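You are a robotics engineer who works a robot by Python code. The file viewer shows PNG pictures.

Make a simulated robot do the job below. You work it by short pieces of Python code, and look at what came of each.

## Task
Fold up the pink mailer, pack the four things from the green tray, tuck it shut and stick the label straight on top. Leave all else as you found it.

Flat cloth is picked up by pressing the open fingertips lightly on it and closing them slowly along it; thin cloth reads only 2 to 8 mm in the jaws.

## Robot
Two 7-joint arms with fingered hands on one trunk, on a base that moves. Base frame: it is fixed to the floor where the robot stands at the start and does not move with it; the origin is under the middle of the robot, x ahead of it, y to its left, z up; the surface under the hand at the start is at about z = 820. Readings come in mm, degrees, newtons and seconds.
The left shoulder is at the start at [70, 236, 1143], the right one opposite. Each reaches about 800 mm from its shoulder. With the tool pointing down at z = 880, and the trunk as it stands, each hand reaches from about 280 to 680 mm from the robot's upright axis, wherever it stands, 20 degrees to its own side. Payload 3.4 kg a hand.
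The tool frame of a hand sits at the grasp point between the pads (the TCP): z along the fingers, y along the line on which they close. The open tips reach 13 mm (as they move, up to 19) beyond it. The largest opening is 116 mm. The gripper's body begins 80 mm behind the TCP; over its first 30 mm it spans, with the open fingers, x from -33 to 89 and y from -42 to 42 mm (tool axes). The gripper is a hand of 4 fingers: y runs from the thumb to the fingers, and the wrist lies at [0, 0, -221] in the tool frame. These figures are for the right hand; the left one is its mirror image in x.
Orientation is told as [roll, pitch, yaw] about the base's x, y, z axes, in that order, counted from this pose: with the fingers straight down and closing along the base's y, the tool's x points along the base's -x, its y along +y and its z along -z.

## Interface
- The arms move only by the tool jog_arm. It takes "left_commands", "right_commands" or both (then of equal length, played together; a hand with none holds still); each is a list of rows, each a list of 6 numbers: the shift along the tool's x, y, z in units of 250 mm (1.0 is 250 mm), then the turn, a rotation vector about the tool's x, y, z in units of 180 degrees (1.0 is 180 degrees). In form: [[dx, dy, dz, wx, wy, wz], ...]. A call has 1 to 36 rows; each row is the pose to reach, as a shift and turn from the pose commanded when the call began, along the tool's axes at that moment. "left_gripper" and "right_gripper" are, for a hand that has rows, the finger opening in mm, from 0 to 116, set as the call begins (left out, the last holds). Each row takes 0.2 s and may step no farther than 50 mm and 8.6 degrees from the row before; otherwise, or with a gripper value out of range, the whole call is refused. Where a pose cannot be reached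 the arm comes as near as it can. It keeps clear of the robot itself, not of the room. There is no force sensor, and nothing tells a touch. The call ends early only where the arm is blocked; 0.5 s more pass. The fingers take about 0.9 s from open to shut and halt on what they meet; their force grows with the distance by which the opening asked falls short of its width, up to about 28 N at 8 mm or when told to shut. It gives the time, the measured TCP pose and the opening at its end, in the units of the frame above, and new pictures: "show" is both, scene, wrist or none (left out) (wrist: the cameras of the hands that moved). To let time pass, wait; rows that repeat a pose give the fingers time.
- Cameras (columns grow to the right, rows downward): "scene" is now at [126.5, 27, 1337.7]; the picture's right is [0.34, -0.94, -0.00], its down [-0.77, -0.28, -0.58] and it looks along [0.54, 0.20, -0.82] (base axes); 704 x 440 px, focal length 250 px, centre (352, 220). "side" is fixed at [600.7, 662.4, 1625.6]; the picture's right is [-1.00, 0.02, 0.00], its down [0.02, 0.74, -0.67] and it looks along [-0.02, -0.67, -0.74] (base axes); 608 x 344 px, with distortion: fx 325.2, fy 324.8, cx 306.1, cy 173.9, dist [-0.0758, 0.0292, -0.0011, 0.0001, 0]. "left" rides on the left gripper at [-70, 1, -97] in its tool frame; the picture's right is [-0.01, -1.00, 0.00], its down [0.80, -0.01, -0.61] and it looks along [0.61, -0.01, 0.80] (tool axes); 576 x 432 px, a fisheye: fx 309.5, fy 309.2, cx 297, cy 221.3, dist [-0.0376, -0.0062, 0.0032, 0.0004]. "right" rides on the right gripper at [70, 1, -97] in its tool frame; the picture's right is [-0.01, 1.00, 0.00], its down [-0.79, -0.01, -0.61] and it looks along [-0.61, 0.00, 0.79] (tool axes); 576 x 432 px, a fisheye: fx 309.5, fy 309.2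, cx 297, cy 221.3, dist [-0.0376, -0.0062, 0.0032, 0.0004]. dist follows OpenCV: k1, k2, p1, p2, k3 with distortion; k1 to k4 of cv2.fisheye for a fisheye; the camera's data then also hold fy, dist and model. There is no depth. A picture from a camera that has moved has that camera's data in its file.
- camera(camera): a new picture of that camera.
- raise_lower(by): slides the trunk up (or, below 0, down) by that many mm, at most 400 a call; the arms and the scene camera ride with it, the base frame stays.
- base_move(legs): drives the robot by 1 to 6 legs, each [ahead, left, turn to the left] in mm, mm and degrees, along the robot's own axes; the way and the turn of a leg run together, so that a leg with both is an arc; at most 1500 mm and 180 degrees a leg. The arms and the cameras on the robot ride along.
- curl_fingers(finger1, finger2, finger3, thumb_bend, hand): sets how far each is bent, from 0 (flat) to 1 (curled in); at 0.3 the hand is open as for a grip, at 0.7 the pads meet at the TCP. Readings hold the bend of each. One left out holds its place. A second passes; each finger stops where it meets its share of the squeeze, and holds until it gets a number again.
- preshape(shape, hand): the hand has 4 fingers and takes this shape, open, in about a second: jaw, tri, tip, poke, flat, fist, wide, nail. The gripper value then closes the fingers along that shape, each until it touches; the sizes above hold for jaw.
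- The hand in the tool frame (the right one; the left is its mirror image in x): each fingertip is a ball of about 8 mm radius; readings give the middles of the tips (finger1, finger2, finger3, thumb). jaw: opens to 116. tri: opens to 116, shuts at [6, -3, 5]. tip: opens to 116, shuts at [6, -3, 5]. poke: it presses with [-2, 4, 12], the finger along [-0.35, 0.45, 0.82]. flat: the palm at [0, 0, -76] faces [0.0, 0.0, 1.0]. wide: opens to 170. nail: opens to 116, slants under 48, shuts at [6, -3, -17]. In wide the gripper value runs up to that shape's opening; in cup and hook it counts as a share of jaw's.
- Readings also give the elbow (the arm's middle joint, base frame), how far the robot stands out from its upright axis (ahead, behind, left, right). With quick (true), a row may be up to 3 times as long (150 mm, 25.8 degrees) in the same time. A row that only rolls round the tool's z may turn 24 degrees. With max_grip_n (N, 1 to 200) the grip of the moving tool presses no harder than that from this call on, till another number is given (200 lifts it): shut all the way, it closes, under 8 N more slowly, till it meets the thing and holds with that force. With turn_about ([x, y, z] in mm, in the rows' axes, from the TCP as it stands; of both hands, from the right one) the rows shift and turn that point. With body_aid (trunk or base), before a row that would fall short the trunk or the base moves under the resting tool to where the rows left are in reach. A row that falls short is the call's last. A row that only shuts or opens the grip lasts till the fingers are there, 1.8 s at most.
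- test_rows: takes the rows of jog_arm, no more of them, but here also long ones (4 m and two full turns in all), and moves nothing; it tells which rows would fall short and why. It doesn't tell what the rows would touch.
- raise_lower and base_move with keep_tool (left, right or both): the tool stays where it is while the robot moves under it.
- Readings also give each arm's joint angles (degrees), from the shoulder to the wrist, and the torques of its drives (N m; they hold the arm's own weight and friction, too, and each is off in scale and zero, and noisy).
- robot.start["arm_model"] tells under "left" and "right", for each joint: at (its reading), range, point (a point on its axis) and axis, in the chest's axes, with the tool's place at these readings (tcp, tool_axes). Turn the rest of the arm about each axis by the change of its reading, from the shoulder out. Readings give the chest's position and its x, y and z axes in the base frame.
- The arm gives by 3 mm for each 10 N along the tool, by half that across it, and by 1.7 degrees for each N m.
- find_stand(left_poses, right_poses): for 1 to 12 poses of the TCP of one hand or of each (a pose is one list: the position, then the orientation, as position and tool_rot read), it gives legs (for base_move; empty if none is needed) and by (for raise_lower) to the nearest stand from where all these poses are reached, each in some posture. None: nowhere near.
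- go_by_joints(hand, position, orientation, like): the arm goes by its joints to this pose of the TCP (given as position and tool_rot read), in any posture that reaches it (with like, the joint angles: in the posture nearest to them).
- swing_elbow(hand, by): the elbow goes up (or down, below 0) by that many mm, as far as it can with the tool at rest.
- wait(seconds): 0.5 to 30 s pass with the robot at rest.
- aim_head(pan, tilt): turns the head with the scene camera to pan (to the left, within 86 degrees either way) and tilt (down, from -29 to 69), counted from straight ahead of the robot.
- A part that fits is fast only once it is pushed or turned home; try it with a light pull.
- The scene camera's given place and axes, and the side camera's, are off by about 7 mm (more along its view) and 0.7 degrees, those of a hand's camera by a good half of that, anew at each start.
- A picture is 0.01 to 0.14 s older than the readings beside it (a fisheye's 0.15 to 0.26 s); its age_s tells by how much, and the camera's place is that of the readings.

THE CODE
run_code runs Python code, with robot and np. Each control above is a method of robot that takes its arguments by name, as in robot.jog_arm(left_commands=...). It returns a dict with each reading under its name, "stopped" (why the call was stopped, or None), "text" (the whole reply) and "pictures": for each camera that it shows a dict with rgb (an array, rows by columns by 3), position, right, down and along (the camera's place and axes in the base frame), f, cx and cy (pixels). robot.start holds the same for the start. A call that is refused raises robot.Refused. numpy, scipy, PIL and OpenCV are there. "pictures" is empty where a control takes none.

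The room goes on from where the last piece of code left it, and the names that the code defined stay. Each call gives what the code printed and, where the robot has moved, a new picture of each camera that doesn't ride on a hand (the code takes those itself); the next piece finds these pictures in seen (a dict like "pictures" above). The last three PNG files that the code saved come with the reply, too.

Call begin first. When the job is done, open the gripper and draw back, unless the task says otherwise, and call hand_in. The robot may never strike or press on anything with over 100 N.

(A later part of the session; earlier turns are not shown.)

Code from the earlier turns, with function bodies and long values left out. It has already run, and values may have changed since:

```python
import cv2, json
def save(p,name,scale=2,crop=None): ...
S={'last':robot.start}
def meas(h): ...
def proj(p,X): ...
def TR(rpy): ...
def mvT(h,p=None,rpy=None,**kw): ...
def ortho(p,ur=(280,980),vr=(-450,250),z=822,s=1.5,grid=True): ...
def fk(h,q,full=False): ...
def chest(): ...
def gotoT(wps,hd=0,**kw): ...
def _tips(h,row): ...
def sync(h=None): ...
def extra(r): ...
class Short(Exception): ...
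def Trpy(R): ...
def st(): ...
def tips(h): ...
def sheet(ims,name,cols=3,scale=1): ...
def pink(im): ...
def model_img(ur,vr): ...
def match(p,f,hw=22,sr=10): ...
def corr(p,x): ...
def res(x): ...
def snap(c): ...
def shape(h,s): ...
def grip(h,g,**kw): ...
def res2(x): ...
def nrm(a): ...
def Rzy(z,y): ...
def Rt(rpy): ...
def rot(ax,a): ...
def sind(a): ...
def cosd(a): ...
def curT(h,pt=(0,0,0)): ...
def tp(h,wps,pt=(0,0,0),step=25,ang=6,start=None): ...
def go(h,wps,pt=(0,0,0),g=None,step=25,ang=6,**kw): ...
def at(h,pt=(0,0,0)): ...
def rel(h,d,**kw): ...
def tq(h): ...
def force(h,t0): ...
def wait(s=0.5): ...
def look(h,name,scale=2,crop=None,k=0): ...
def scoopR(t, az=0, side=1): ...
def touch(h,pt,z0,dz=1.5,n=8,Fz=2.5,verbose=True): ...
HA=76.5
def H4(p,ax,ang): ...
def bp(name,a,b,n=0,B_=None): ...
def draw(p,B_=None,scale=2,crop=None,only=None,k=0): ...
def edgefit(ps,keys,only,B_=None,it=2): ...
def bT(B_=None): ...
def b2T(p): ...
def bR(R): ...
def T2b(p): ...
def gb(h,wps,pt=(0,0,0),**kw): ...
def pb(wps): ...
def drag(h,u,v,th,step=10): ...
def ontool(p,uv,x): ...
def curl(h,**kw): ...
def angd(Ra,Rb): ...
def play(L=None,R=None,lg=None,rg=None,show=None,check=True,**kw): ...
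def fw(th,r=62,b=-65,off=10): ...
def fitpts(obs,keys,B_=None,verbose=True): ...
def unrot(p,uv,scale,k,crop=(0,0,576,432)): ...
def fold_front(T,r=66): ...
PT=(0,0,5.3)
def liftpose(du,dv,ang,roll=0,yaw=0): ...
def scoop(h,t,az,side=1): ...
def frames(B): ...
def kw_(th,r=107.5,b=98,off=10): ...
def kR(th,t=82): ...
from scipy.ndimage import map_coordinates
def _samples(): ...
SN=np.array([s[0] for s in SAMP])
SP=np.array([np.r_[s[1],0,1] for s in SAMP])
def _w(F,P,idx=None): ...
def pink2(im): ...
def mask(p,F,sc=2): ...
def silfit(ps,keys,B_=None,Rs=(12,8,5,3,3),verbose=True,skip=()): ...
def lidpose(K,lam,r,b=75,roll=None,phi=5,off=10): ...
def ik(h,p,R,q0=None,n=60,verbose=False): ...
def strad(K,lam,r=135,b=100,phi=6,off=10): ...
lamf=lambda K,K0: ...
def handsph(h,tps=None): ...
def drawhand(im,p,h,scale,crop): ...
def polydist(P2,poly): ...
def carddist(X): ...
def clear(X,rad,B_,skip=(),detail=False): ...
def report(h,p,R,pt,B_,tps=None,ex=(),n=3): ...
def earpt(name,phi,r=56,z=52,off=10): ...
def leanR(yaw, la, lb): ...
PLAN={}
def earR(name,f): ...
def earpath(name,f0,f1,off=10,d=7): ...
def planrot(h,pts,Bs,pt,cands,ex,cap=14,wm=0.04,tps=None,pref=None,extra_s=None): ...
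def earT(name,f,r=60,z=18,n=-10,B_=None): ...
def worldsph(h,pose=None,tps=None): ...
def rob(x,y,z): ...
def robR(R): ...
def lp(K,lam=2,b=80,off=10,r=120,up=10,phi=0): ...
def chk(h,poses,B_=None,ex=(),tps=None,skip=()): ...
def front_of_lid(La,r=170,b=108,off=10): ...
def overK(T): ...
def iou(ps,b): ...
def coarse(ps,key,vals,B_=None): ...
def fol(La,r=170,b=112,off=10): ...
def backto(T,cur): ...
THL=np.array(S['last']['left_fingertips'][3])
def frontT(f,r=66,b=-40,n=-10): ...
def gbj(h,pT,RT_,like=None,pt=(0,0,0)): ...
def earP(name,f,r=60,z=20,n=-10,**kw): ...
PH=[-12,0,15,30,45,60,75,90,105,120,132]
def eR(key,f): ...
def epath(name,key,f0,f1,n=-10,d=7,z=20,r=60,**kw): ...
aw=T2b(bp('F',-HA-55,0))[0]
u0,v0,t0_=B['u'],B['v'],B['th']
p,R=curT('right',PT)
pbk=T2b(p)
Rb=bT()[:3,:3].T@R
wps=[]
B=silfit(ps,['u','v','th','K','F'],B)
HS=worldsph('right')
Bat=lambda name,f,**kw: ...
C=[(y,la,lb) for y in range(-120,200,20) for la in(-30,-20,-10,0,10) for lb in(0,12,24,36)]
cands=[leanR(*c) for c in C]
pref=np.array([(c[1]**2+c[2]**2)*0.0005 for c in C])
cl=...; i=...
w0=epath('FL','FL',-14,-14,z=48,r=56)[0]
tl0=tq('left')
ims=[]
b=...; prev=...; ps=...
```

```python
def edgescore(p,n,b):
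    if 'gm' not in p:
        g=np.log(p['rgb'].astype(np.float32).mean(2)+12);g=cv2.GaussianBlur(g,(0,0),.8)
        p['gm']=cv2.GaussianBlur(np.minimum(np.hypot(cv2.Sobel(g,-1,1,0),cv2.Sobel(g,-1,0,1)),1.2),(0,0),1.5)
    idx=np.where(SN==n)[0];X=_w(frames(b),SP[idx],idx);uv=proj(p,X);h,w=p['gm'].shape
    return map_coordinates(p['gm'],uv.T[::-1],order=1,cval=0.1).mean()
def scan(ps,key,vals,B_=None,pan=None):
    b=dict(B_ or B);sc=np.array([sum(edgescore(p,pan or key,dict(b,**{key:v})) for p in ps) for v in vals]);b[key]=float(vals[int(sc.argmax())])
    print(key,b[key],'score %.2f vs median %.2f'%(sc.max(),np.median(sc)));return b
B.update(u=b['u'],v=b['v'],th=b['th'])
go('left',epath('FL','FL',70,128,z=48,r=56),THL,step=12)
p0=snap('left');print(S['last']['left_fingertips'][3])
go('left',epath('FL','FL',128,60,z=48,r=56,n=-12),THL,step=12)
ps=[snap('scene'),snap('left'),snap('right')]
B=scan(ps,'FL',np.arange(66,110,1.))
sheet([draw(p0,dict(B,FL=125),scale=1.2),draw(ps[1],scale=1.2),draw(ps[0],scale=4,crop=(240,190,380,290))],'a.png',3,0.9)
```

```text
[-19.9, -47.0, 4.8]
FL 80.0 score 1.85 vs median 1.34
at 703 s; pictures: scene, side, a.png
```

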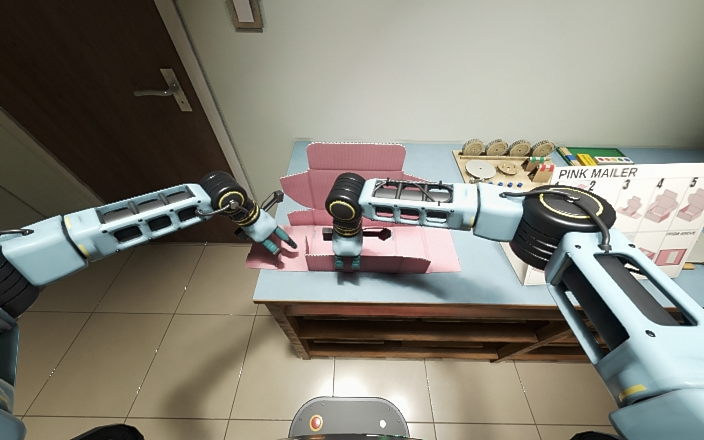

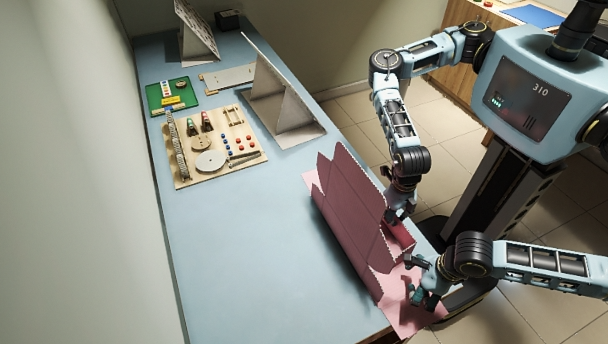

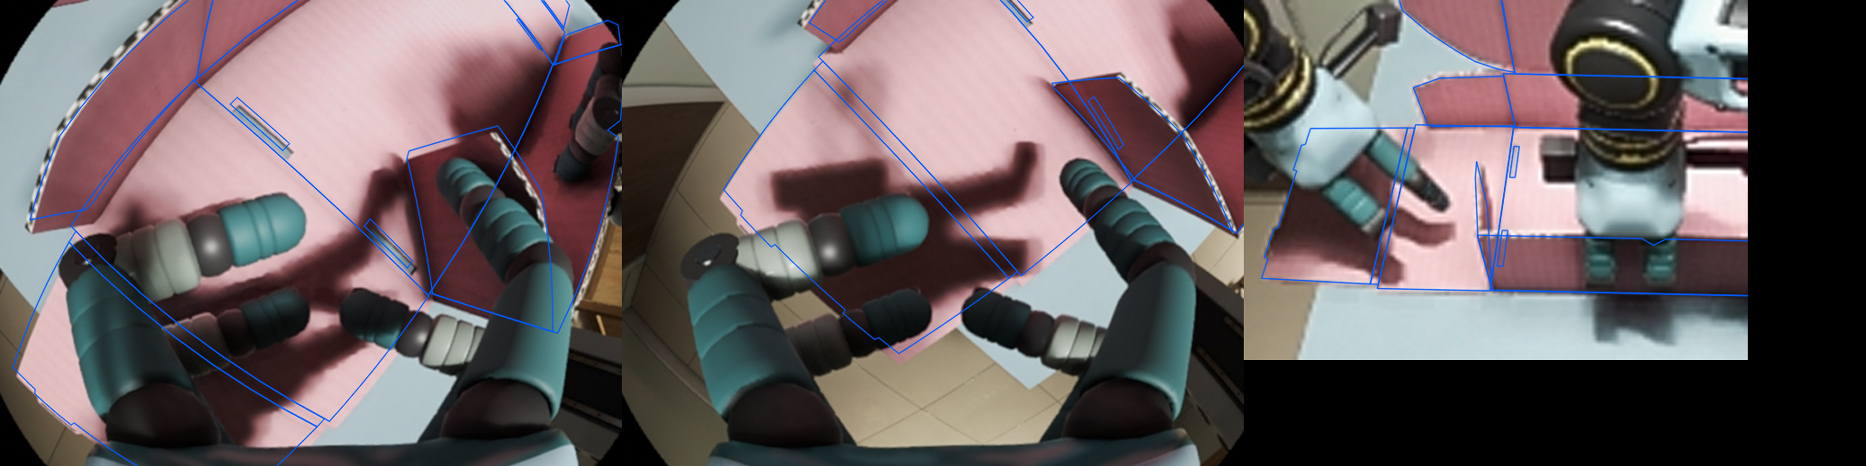

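```python
go('left',epath('FL','FL',60,137,z=48,r=56),THL,step=12)
go('left',epath('FL','FL',137,62,z=48,r=56,n=-12),THL,step=12)
ps=[snap('scene'),snap('left'),snap('right')]
B=scan(ps,'FL',np.arange(66,110,1.))
sheet([draw(ps[1],scale=3,crop=(280,0,576,260)),draw(ps[0],scale=6,crop=(270,190,380,290))],'a.png',3,0.9)
```

```text
FL 87.0 score 1.79 vs median 1.36
at 710 s; pictures: scene, side
```

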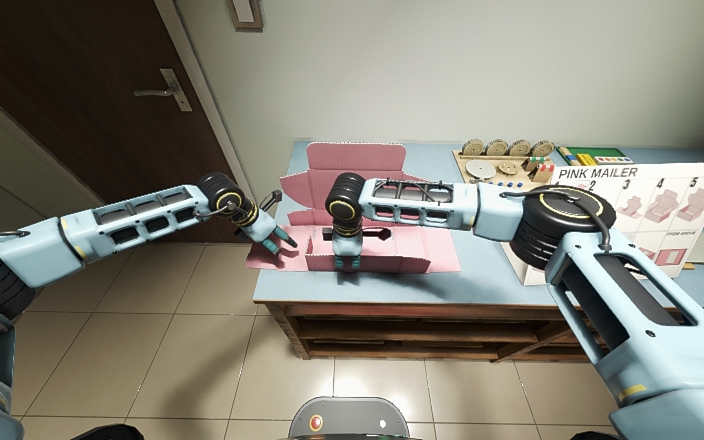

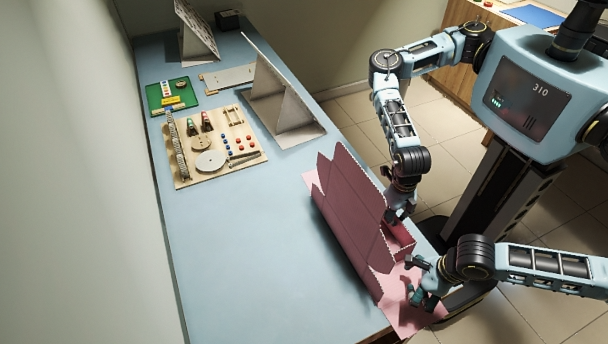

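```python
rel('left',(-10,50,20));rel('left',(0,30,80))
rel('right',(0,0,3.5));grip('right',40,max_grip_n=200);rel('right',(0,0,70))
wps=pb([((-12,-20,130),(0,0,90)),((-10,-20,22),None)]);grip('right',56);wait(.3);print(chk('right',tp('right',wps,PT)))
go('right',wps,PT)
Sx,tag=handsph('right');print(Sx[np.isin(tag,['p2','p3'])].round(0))
for a in (8,14,18):
    gb('right',[((a,-20,16),None)],PT,step=8)
    ps=[snap('scene'),snap('side')];b=silfit(ps,['u','v','th','K'],B);B=b
    if B['K']<89:break
```

```text
Traceback (most recent call last):
  File "code85", line 4, in <module>
    wps=pb([((-12,-20,130),(0,0,90)),((-10,-20,22),None)]);grip('right',56);wait(.3);print(chk('right',tp('right',wps,PT)))
                                                                            ~~~~^^^^
  File "code21", line 31, in wait
    def wait(s=0.5): return upd(robot.wait(seconds=s))
                                ~~~~~~~~~~^^^^^^^^^^^
Refused: 0.3 is not a number from 0.5 to 30
at 716 s; pictures: scene, side
```

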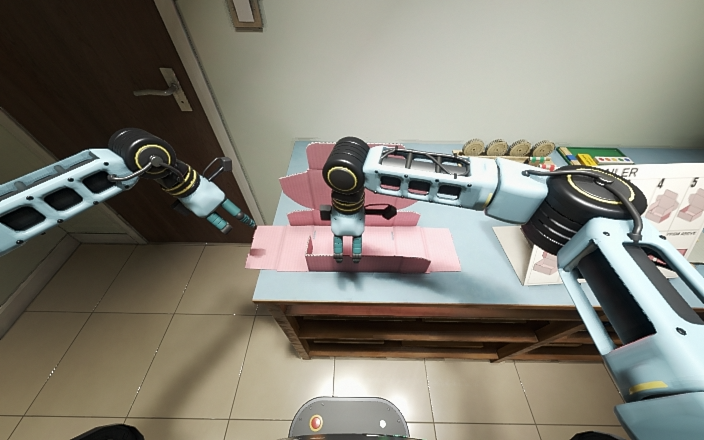

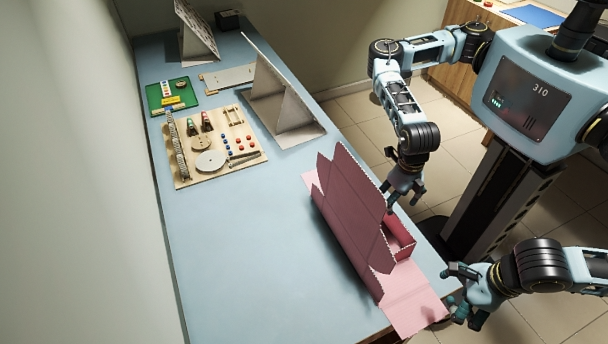

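```python
wps=pb([((-50,-20,135),(0,0,45)),((-25,-35,130),(0,0,0))]);print(chk('right',tp('right',wps,PT)));go('right',wps,PT)
grip('right',116)
wps=pb([((-10,-35,18),None)]);print(chk('right',tp('right',wps,PT)));go('right',wps,PT)
for a in (5,15,22,28,33,38):
    gb('right',[((a,-35,15),None)],PT,step=8)
    ps=[snap('scene'),snap('side')];b=coarse(ps,'K',np.arange(80,102,2));B=silfit(ps,['u','v','th','K'],b)
    if B['K']<89:break
print(a)
sheet([draw(ps[0],scale=3.5,crop=(230,130,480,320)),draw(ps[1],scale=3,crop=(240,100,500,344))],'b.png',2,0.8)
```

```text
(21.8, 15, 16, 'T', 'cam')
(8.6, 4, 5, 'base', 't3')
u=456.7(0.2) v=-11.2(0.4) th=0.2(0.1) K=98.3(0.1) n [346, 301]
u=456.7(0.2) v=-11.2(0.4) th=0.3(0.1) K=98.2(0.1) n [347, 309]
u=456.8(0.2) v=-11.3(0.4) th=0.3(0.1) K=97.1(0.1) n [348, 322]
u=456.8(0.2) v=-11.2(0.4) th=0.3(0.1) K=95.8(0.1) n [351, 313]
u=456.8(0.2) v=-11.2(0.4) th=0.3(0.1) K=94.5(0.1) n [348, 310]
u=456.8(0.2) v=-11.2(0.4) th=0.3(0.1) K=93.1(0.1) n [348, 310]
38
at 728 s; pictures: scene, side, b.png
```

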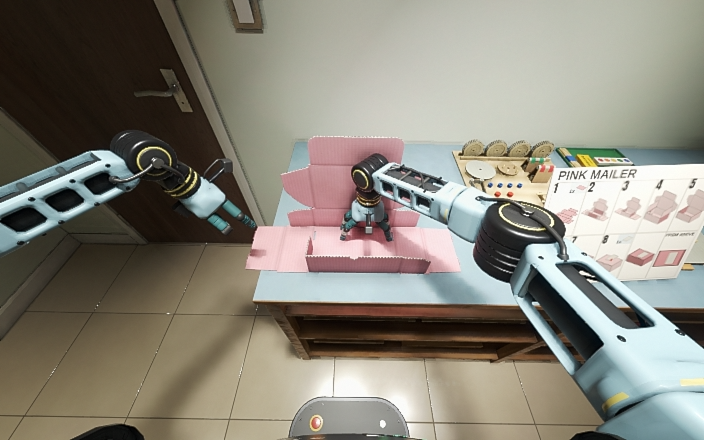

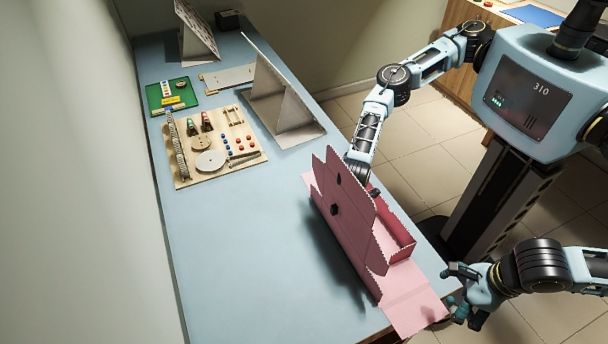

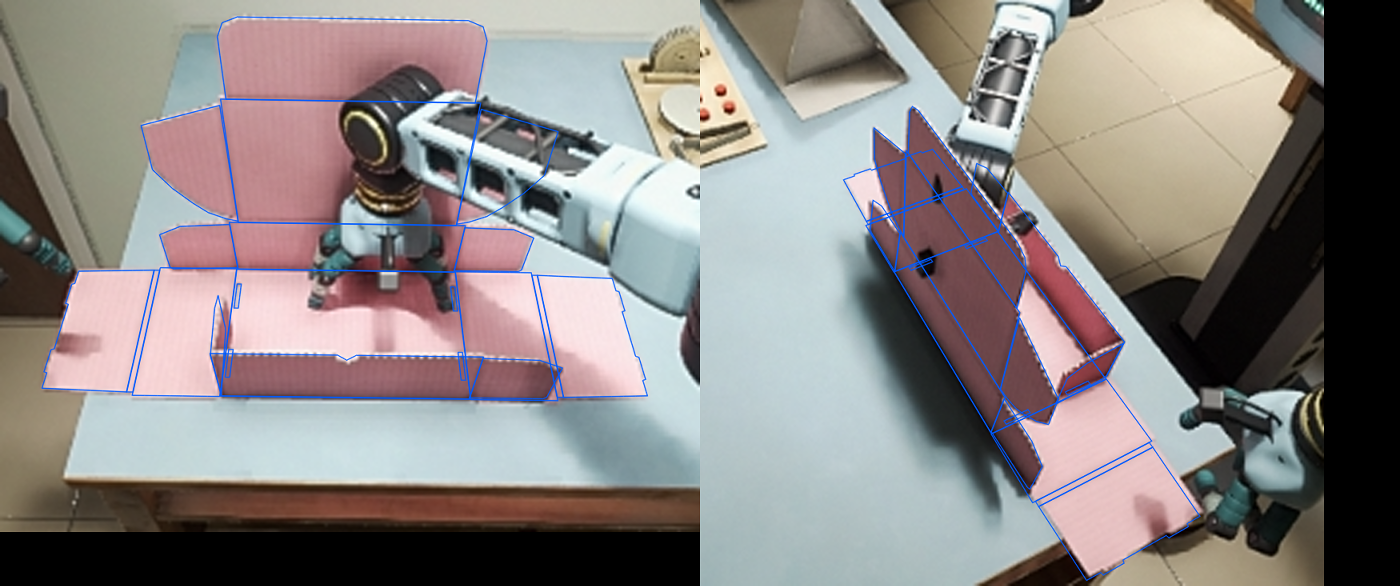

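```python
BK=(-19,0,5.3)
gb('right',[((56,-35,14),leanR(0,5.5,0))],BK)
tr0=touch('right',BK,832,Fz=16,n=10,verbose=False);print(force('right',tr0))
ps=[snap('scene'),snap('side')];B=silfit(ps,['u','v','th','K'],dict(B,K=89))
shape('left','poke');r=curl('left',thumb_bend=0.4);wait(.5);THL=np.array(S['last']['left_fingertips'][3])
HS=worldsph('right')
C=[(y,la,lb) for y in range(-120,200,20) for la in(-40,-30,-20,-10,0,10) for lb in(0,12,24,36,48)]
cands=[leanR(*c) for c in C];pref=np.array([(c[1]**2+c[2]**2)*0.0005 for c in C])
for z in (25,35):
    i,cl=planrot('left',[earP('KL',f,58,z) for f in PH],[Bat('KL',f) for f in PH],THL,cands,['t3','d3'],pref=pref,extra_s=HS,cap=16)
    PLAN['KL%d'%z]=[C[k] for k in i];print(z,[C[k] for k in i],cl)
```

```text
[-1.7 -1.6 17. ]
u=457.2(0.3) v=-11.5(0.4) th=0.3(0.1) K=88.7(0.1) n [325, 300]
25 [(-120, 10, 48), (-120, 10, 48), (-100, -20, 48), (-100, -20, 48), (-100, -20, 48), (-100, -20, 48), (-80, -30, 48), (-80, -30, 48), (-80, -20, 48), (-60, -30, 48), (-60, -20, 48)] [16, 16, 16, 20, 23, 19, 18, 16, 10, 4, -1]
35 [(-20, 10, 24), (0, 10, 24), (0, 10, 24), (20, 10, 24), (40, 10, 24), (60, 10, 36), (80, 10, 48), (100, 10, 48), (140, -10, 48), (120, 0, 48), (120, 0, 48)] [13, 16, 18, 16, 15, 16, 14, 10, 10, 11, 10]
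at 738 s; pictures: scene, side
```

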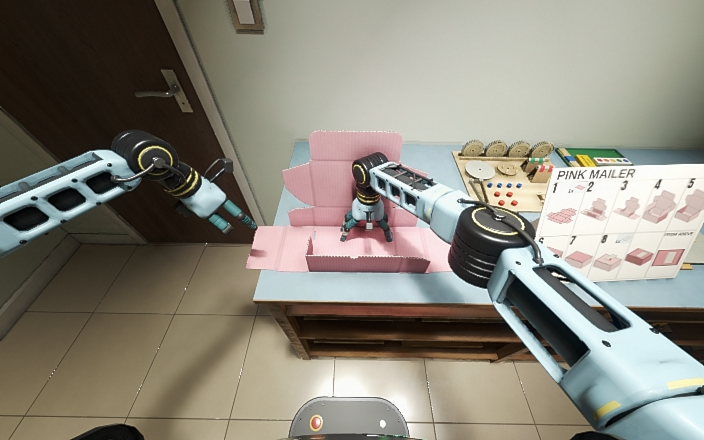

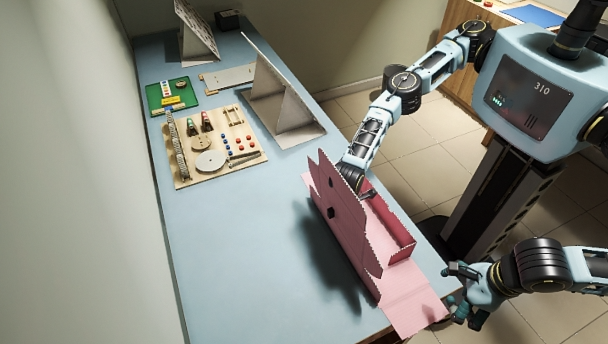

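```python
_hs=handsph
def handsph(h,tps=None):
    Sx,tag=_hs(h,tps);return Sx[:-1],tag[:-1]
HS=worldsph('right')
C=[(y,la,lb) for y in range(-60,121,15) for la in(-30,-20,-10,0) for lb in(0,10,20,30,40)]
cands=[leanR(*c) for c in C];pref=np.array([(c[1]**2+c[2]**2)*0.0005 for c in C])
i,cl=planrot('left',[earP('KL',f,57,47) for f in PH],[Bat('KL',f) for f in PH],THL,cands,['t3','d3'],pref=pref,extra_s=HS,cap=13)
PLAN['KL']=[C[k] for k in i];print(PLAN['KL'],cl)
w0=epath('KL','KL',-14,-14,z=47,r=57)[0]
ps_=tp('left',[(w0[0]+(-60,70,60),w0[1]),(w0[0]+(0,55,10),None),w0],THL);c=chk('left',ps_);print(c);assert c[0]>3
play(L=ps_)
tl0=tq('left');prev=-14;ims=[]
for f in (20,45,80):
    go('left',epath('KL','KL',prev,f,z=47,r=57),THL,step=12);prev=f
    ps=[snap('scene'),snap('side')]
    b=silfit(ps,['u','v','th','K'],dict(B,KL=f-4),skip=('KL',))
    print(f,force('left',tl0),S['last']['left_fingertips'][3])
    ims.append(draw(snap('left'),b,scale=1.1))
    if abs(b['th']-B['th'])>2.:break
sheet(ims,'a.png',3,0.9)
```

```text
[(75, -30, 30), (75, -20, 30), (75, -10, 30), (75, 0, 30), (90, 0, 30), (105, 0, 30), (105, 0, 30), (120, 0, 0), (120, 0, 10), (120, 0, 10), (120, 0, 20)] [12, 14, 17, 18, 19, 12, 12, 11, 18, 18, 17]
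(3.9, 25, 26, 'KL', 'd3')
u=457.1(0.3) v=-12.0(0.5) th=0.5(0.1) K=88.7(0.1) n [296, 274]
20 [ 0.6 -1.  -2.1] [-18.2, -51.6, 4.2]
u=457.1(0.3) v=-12.5(0.4) th=0.5(0.1) K=88.8(0.1) n [300, 271]
45 [ 0.5  0.  -1.3] [-16.4, -52.0, 3.3]
u=456.8(0.3) v=-12.5(0.5) th=0.6(0.1) K=88.7(0.1) n [309, 263]
80 [-3.   3.3  0.1] [-24.0, -46.8, 7.0]
at 750 s; pictures: scene, side, a.png
```

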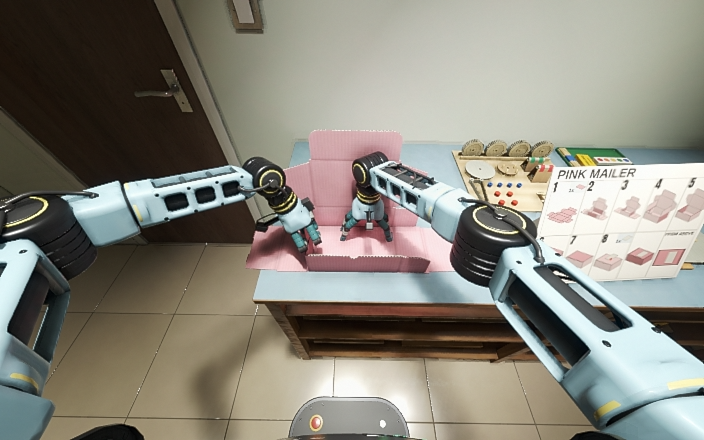

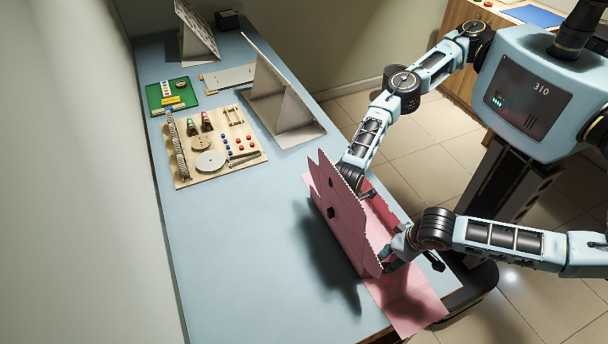

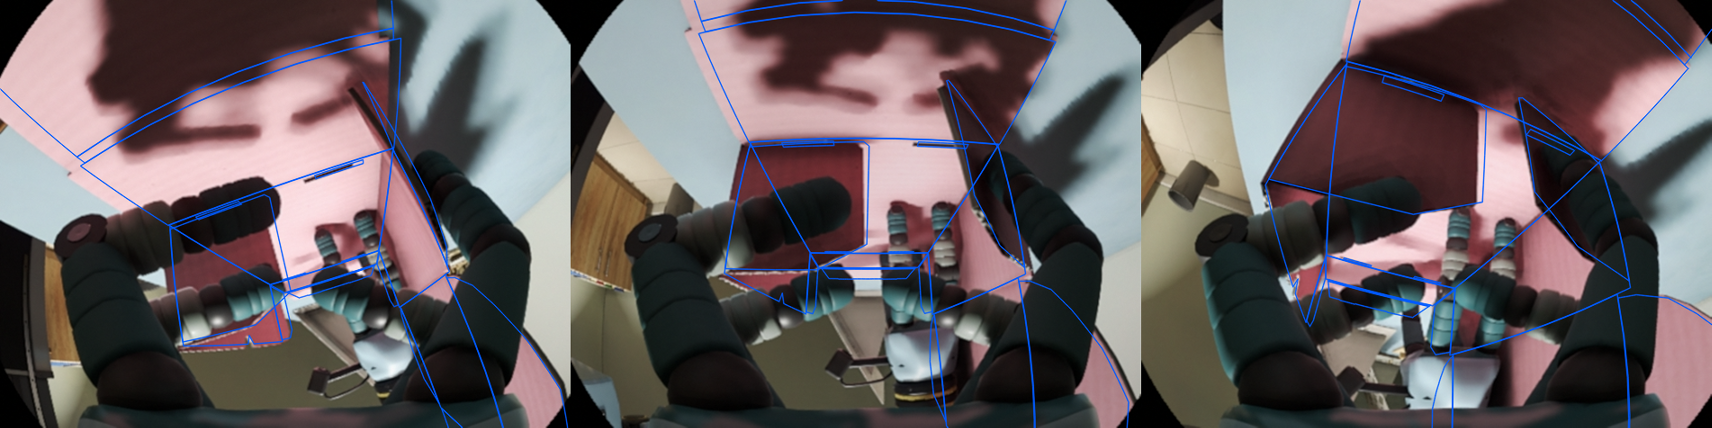

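```python
B.update(u=b['u'],v=b['v'],th=b['th'],K=b['K'])
go('left',epath('KL','KL',80,120,z=47,r=57),THL,step=12)
print(S['last']['left_fingertips'][3])
go('left',epath('KL','KL',120,62,z=47,r=57,n=-12),THL,step=12)
ps=[snap('scene'),snap('side'),snap('left')]
B=silfit(ps[:2],['u','v','th','K'],dict(B,KL=85),skip=('KL',))
B=scan([ps[0],ps[2]],'KL',np.arange(66,110,1.))
B=scan([ps[0],ps[2]],'FL',np.arange(66,110,1.))
sheet([draw(ps[2],scale=1.6),draw(ps[0],scale=6,crop=(270,190,380,290))],'b.png',2,0.9)
```

```text
[-24.0, -46.8, 7.0]
u=457.1(0.3) v=-12.7(0.5) th=0.6(0.1) K=88.8(0.1) n [309, 261]
KL 66.0 score 1.31 vs median 0.77
FL 66.0 score 1.11 vs median 0.98
at 755 s; pictures: scene, side, b.png
```

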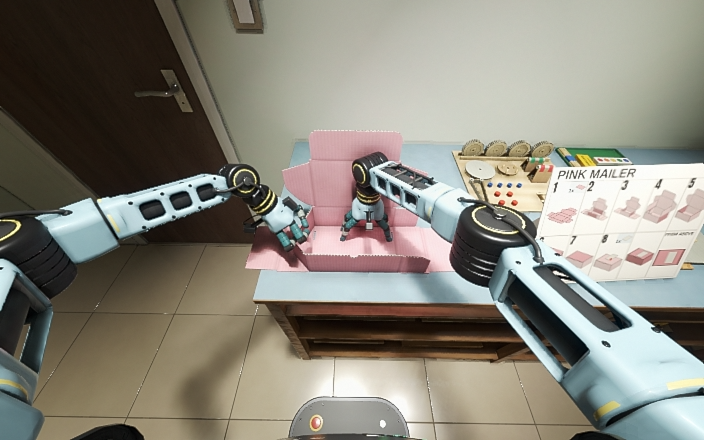

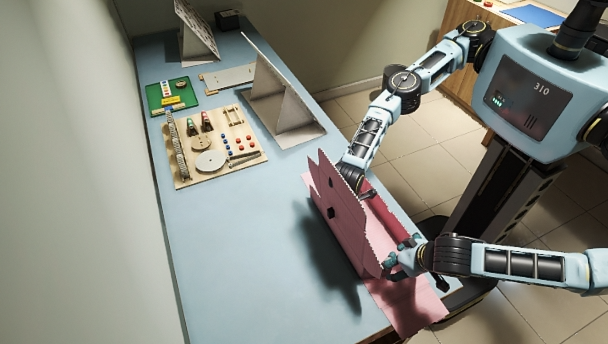

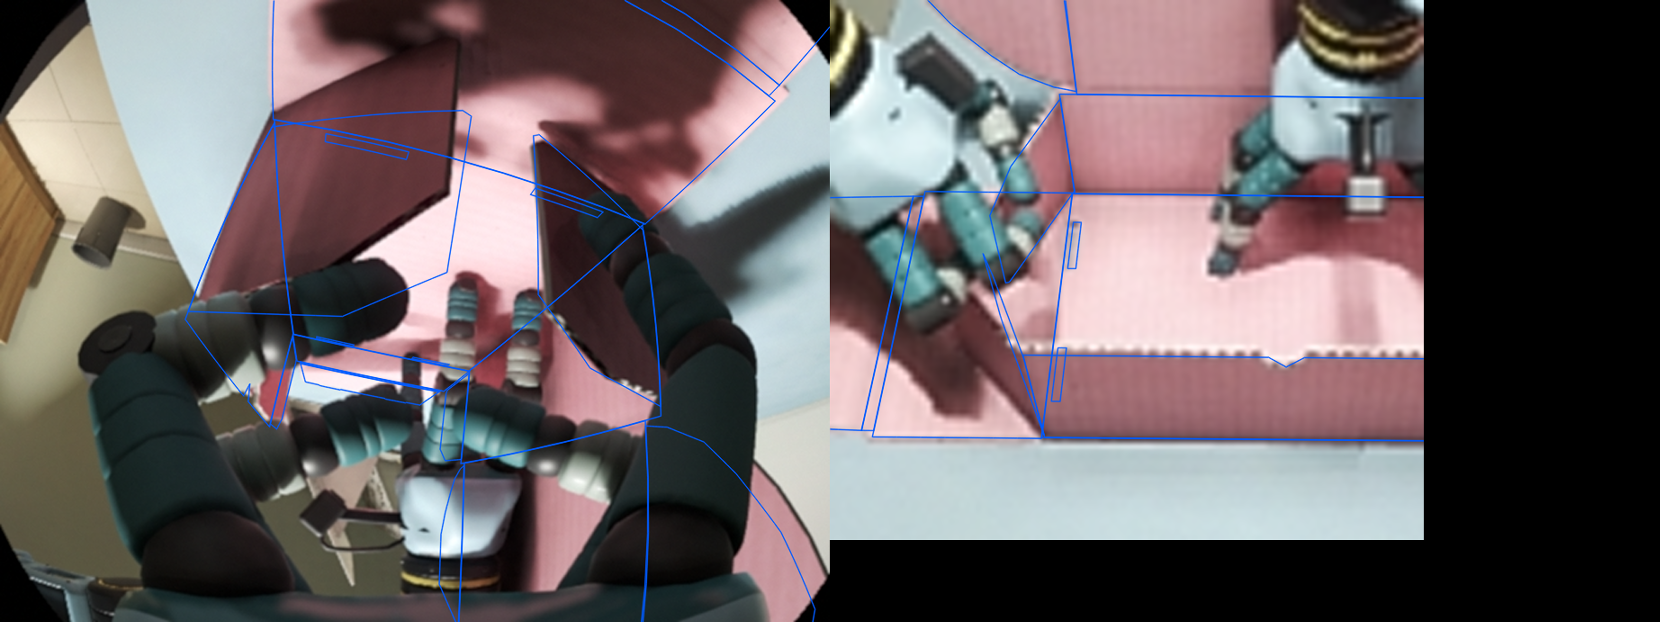

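```python
rel('left',(0,22,35),step=10);rel('left',(-15,25,50))
ps=[snap('scene'),snap('side'),snap('left')]
B=silfit(ps[:2],['u','v','th','K','F'],dict(B,KL=75,FL=60),skip=('KL','FL'))
B=scan([ps[0],ps[2]],'KL',np.arange(30,110,1.))
B=scan([ps[0],ps[2]],'FL',np.arange(30,110,1.))
sheet([draw(ps[2],scale=1.6),draw(ps[0],scale=6,crop=(270,190,380,290))],'a.png',2,0.9)
```

```text
u=456.9(0.3) v=-12.2(0.5) th=0.5(0.1) K=88.6(0.1) F=89.9(0.5) n [315, 280]
KL 70.0 score 1.30 vs median 0.77
FL 47.0 score 1.45 vs median 0.74
at 758 s; pictures: scene, side, a.png
```

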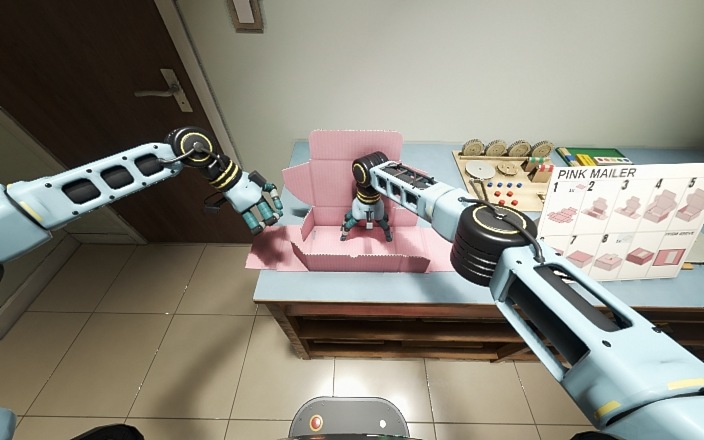

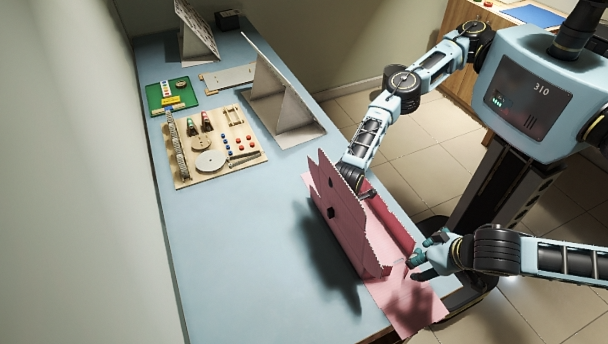

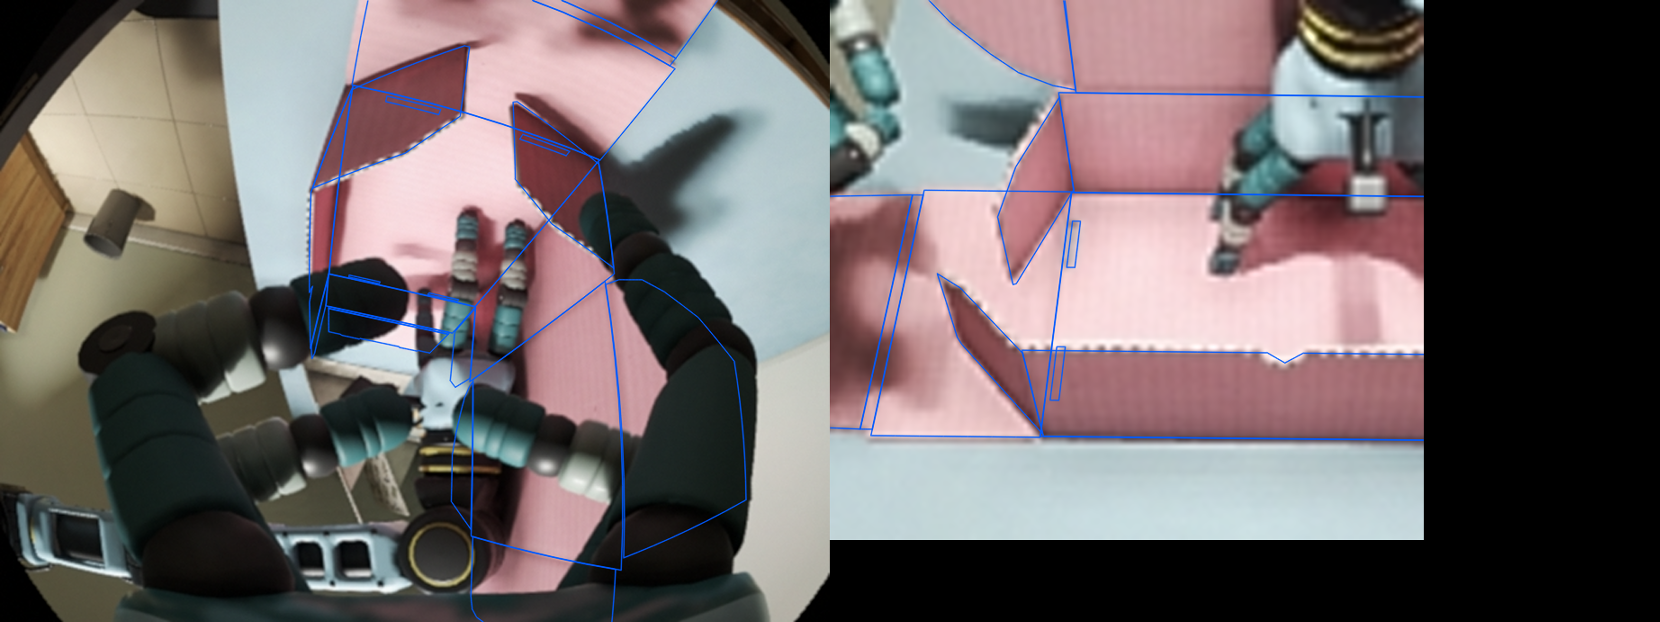

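```python
def bestrot(h,pts,Bs,pt,C,ex,extra_s=None,top=4,cap=15):
    Sx,tag=handsph(h);m=~np.isin(tag,ex);Sx=Sx[m];Rs=np.array([bR(leanR(*c)) for c in C]);off=np.einsum('cij,sj->csi',Rs,Sx[:,:3]-pt);cl=np.full(len(C),1e9)
    for p,b in zip(pts,Bs):
        X=(off+p).reshape(-1,3);rad=np.tile(Sx[:,3],len(Rs));c=clear(X,rad,b)
        if extra_s is not None: c=np.minimum(c,(np.linalg.norm(X[:,None]-extra_s[:,:3],axis=2)-extra_s[:,3]).min(1)-rad-5)
        cl=np.minimum(cl,c.reshape(len(Rs),-1).min(1))
    sc=np.minimum(cl,cap)-np.array([(c[1]**2+c[2]**2)*0.002 for c in C])
    return [(C[k],round(float(cl[k]))) for k in np.argsort(-sc)[:top]]
shape('left','poke');r=curl('left',thumb_bend=0.4);wait(.5);THL=np.array(S['last']['left_fingertips'][3])
C=[(y,la,lb) for y in range(-120,211,15) for la in(-30,-20,-10,0) for lb in(0,10,20,30,40)]
fs=np.arange(55,141,8.5)
print(bestrot('left',[earP('KL',f,54,54) for f in fs],[Bat('KL',max(f,70)) for f in fs],THL,C,['t3','d3'],HS,6))
fs=np.arange(33,141,8.9)
print(bestrot('left',[earP('FL',f,54,54) for f in fs],[Bat('FL',max(f,47),KL=89) for f in fs],THL,C,['t3','d3'],HS,6))
```

```text
[((135, -10, 30), 14), ((135, -20, 30), 14), ((135, -10, 40), 15), ((150, -20, 40), 19), ((165, -20, 40), 15), ((180, -30, 40), 22)]
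[((165, 0, 30), 19), ((180, 0, 30), 15), ((150, 0, 30), 16), ((-30, 0, 0), 13), ((180, -10, 30), 19), ((195, -10, 30), 15)]
at 761 s; pictures: scene, side
```

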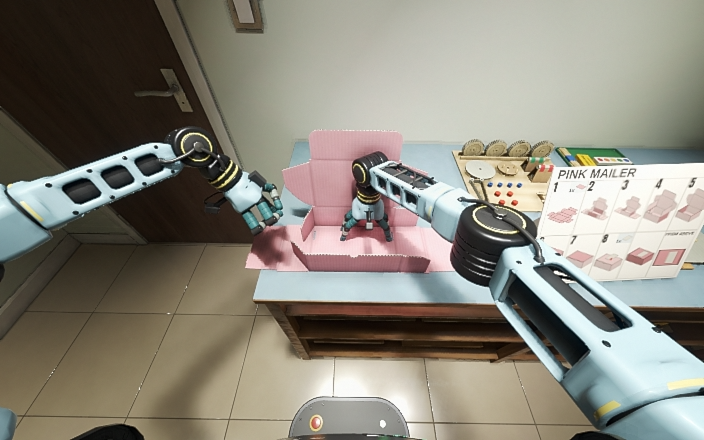

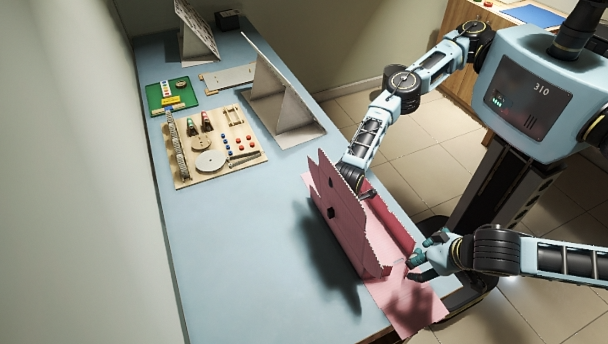

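```python
def pushear(h,name,Rr,f0,T,pt,z=54,r=54,fb=None):
    go(h,[(earP(name,f,r,z),Rr) for f in np.linspace(f0,T,int((T-f0)/7)+2)],pt,step=12)
    print('tip',S['last'][h+'_fingertips'][3])
    go(h,[(earP(name,f,r,z,-11),Rr) for f in np.linspace(T,fb or f0,int((T-f0)/9)+2)],pt,step=14)
    ps=[snap('scene'),snap('side'),snap(h)]
    b=silfit(ps[:2],['u','v','th','K','F'],dict(B,**{name:85}),skip=('KL','FL','KR','FR'))
    b=scan([ps[0],ps[2]],name,np.arange(60,115,1.),b)
    return ps,b
RKL=bR(leanR(150,-20,40));p0=earP('KL',55,54,54)
ps_=tp('left',[(p0+(-25,45,50),RKL),(p0+(0,15,5),None),(p0,None)],THL);c=chk('left',ps_);print(c);assert c[0]>3
play(L=ps_)
ps,B=pushear('left','KL',RKL,55,130,THL)
sheet([draw(ps[2],scale=1.6),draw(ps[0],scale=6,crop=(270,190,380,290))],'b.png',2,0.9)
```

```text
(13.6, 10, 11, 'KL', 't3')
tip [-19.7, -49.9, 3.4]
u=457.0(0.3) v=-12.3(0.5) th=0.5(0.1) K=88.7(0.1) F=89.8(0.6) n [285, 232]
KL 85.0 score 1.40 vs median 1.06
at 769 s; pictures: scene, side, b.png
```

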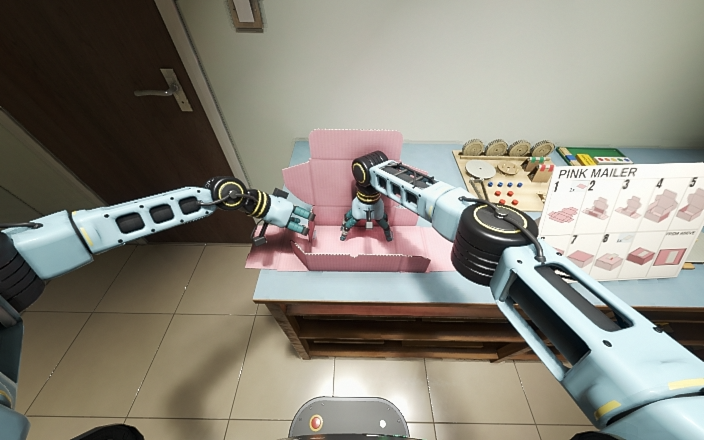

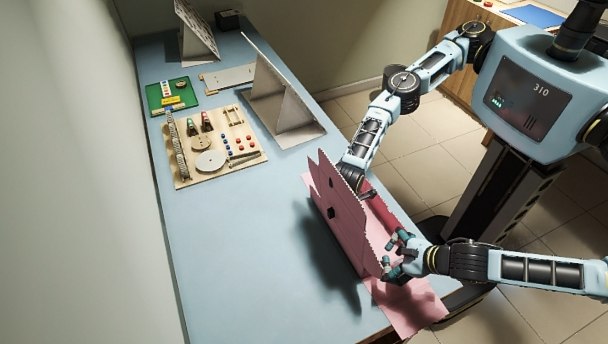

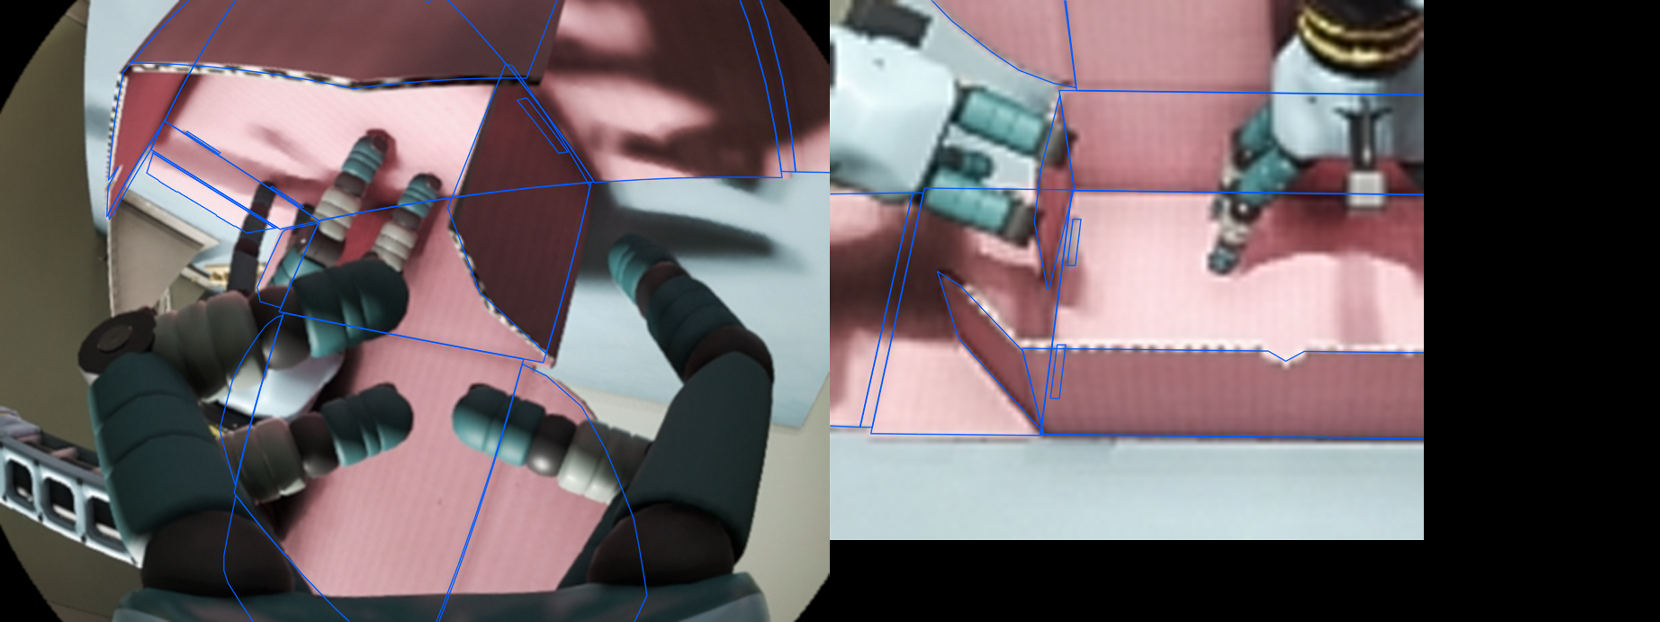

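```python
ps,B=pushear('left','KL',RKL,55,134,THL)
rel('left',(-10,45,25));rel('left',(-40,10,40))
rel('right',(0,0,8));gb('right',[((10,-35,20),leanR(0,0,0))],BK);rel('right',(-15,0,110))
wps=pb([((-50,-20,140),(0,0,45)),((-76.5,15,135),(0,0,90))]);print(chk('right',tp('right',wps,PT)));go('right',wps,PT,g=40)
ps=[snap('scene'),snap('side'),snap('right')];B=silfit(ps,['u','v','th','K','F'],B,skip=('KL','FL'))
aw=T2b(bp('F',-HA-55,0))[0]
gb('right',[((aw,12,55),None)],PT,step=20)
grip('right',0,max_grip_n=25);rel('right',(0,0,-3.5))
HS=worldsph('right')
fs=np.arange(33,141,8.9)
print(bestrot('left',[earP('FL',f,54,54) for f in fs],[Bat('FL',max(f,47)) for f in fs],THL,C,['t3','d3'],HS,8))
```

```text
tip [-11.9, -57.8, 1.4]
u=456.8(0.3) v=-12.6(0.5) th=0.6(0.1) K=88.7(0.2) F=90.0(0.6) n [284, 231]
KL 91.0 score 1.46 vs median 1.09
(45.9, 2, 16, 'F', 't0')
u=456.6(0.3) v=-11.1(0.5) th=0.5(0.1) K=94.0(0.1) F=88.2(0.4) n [321, 283, 64]
[((-45, -10, 0), 13), ((-45, -10, 10), 9), ((210, -10, 40), 12), ((-30, -10, 0), 8), ((-15, 0, 0), 7), ((-15, 0, 10), 7), ((-120, -30, 40), 10), ((-45, -10, 20), 6)]
at 789 s; pictures: scene, side
```

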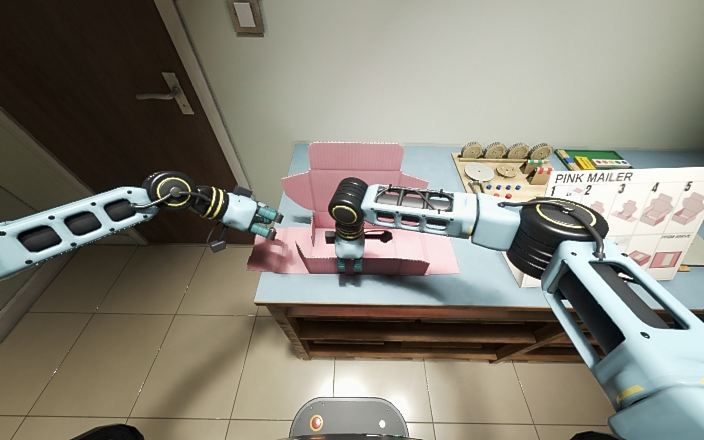

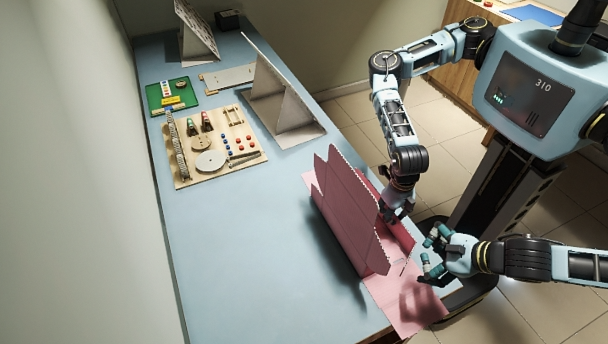

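```python
rel('right',(0,0,3.5));grip('right',24);gb('right',[((aw,-40,55),None)],PT);grip('right',0,max_grip_n=25);rel('right',(0,0,-3.5))
shape('left','poke');r=curl('left',thumb_bend=0.4);wait(.5);THL=np.array(S['last']['left_fingertips'][3])
HS=worldsph('right')
o=bestrot('left',[earP('FL',f,54,54) for f in fs],[Bat('FL',max(f,47)) for f in fs],THL,[c for c in C if c[0]>90],['t3','d3'],HS,5);print(o)
assert o[0][1]>=12
RFL=bR(leanR(*o[0][0]));p0=earP('FL',33,54,54)
ps_=tp('left',[(p0+(-20,25,60),RFL),(p0+(-12,8,5),None),(p0,None)],THL);c=chk('left',ps_);print(c);assert c[0]>3
play(L=ps_)
ps,B=pushear('left','FL',RFL,33,130,THL,fb=60)
sheet([draw(ps[2],scale=1.6),draw(ps[0],scale=6,crop=(270,190,380,290))],'a.png',2,0.9)
```

```text
[((210, -20, 20), 15), ((195, -10, 30), 19), ((165, 0, 40), 21), ((180, 0, 40), 18), ((150, 0, 40), 22)]
(12.8, 14, 15, 'FL', 't3')
tip [-19.0, -49.5, 6.9]
u=454.6(0.3) v=-12.2(0.4) th=-0.1(0.1) K=94.6(0.1) F=89.6(0.9) n [303, 239]
FL 90.0 score 1.43 vs median 1.08
at 808 s; pictures: scene, side, a.png
```

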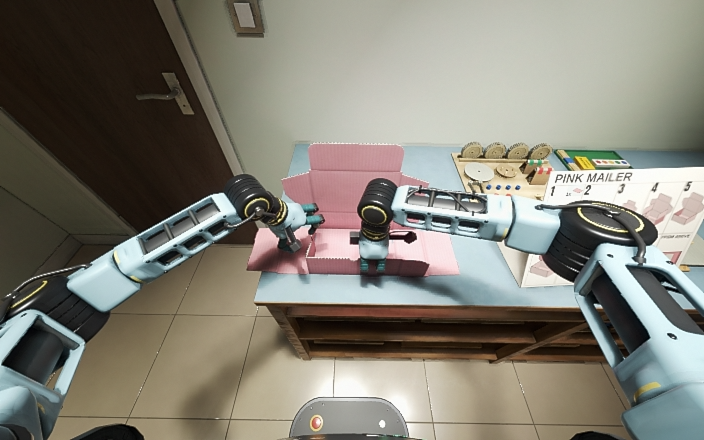

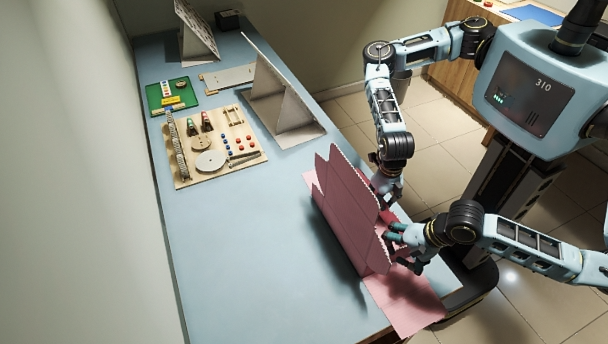

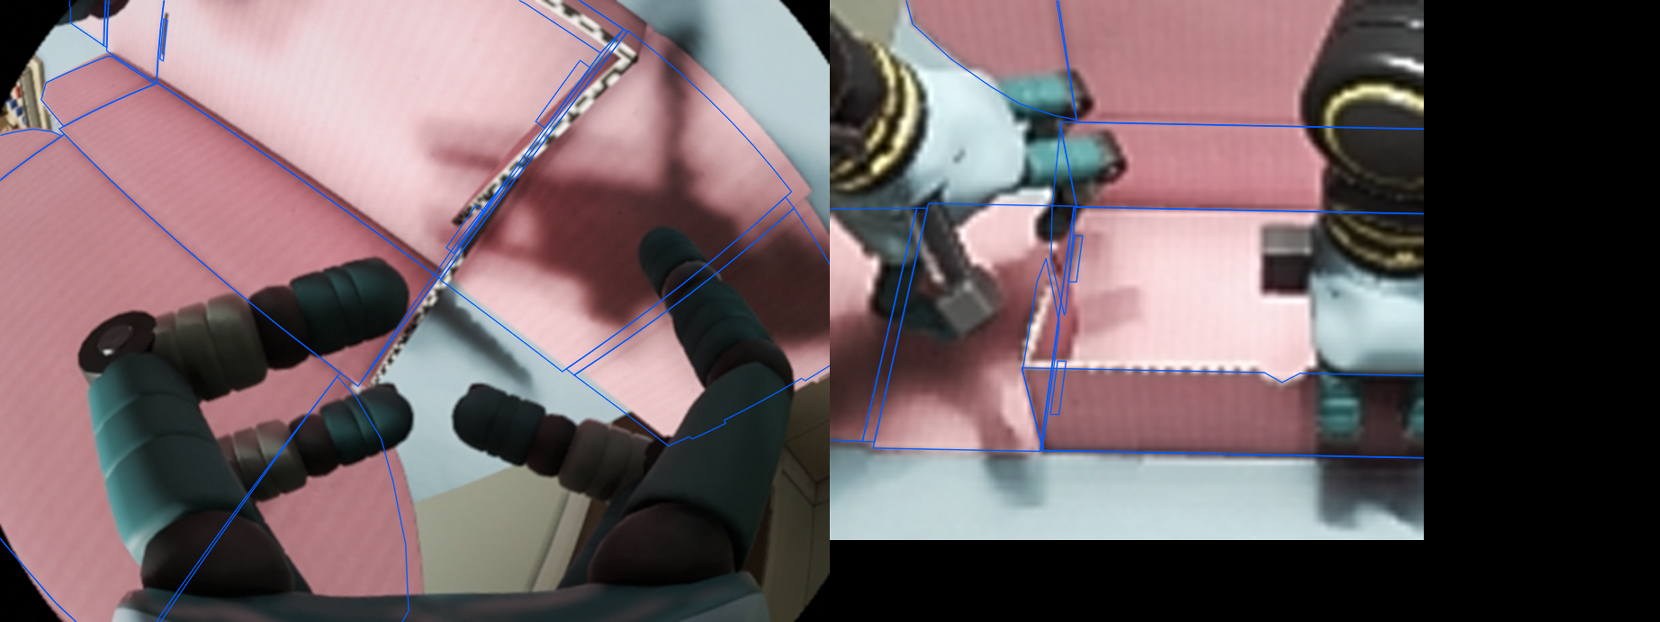

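```python
rel('left',(-10,30,70))
fs=np.array([115,105,97,90,84])
o=bestrot('left',[earP('FL',f,50,58,10) for f in fs]+[earP('FL',112,50,90,10)],[Bat('FL',min(f,97)) for f in list(fs)+[97]],THL,[c for c in C if c[0]>60],['t3','d3'],HS,5);print(o)
o2=bestrot('left',[earP('FL',f,50,58,10) for f in fs]+[earP('FL',112,50,90,10)],[Bat('FL',min(f,97)) for f in list(fs)+[97]],THL,C,['t3','d3'],HS,5);print(o2)
```

```text
[((195, 0, 20), 17), ((210, -20, 10), 16), ((210, -20, 20), 18), ((180, 0, 30), 15), ((195, 0, 30), 16)]
[((195, 0, 20), 17), ((210, -20, 10), 16), ((210, -20, 20), 18), ((180, 0, 30), 15), ((195, 0, 30), 16)]
at 809 s; pictures: scene, side
```

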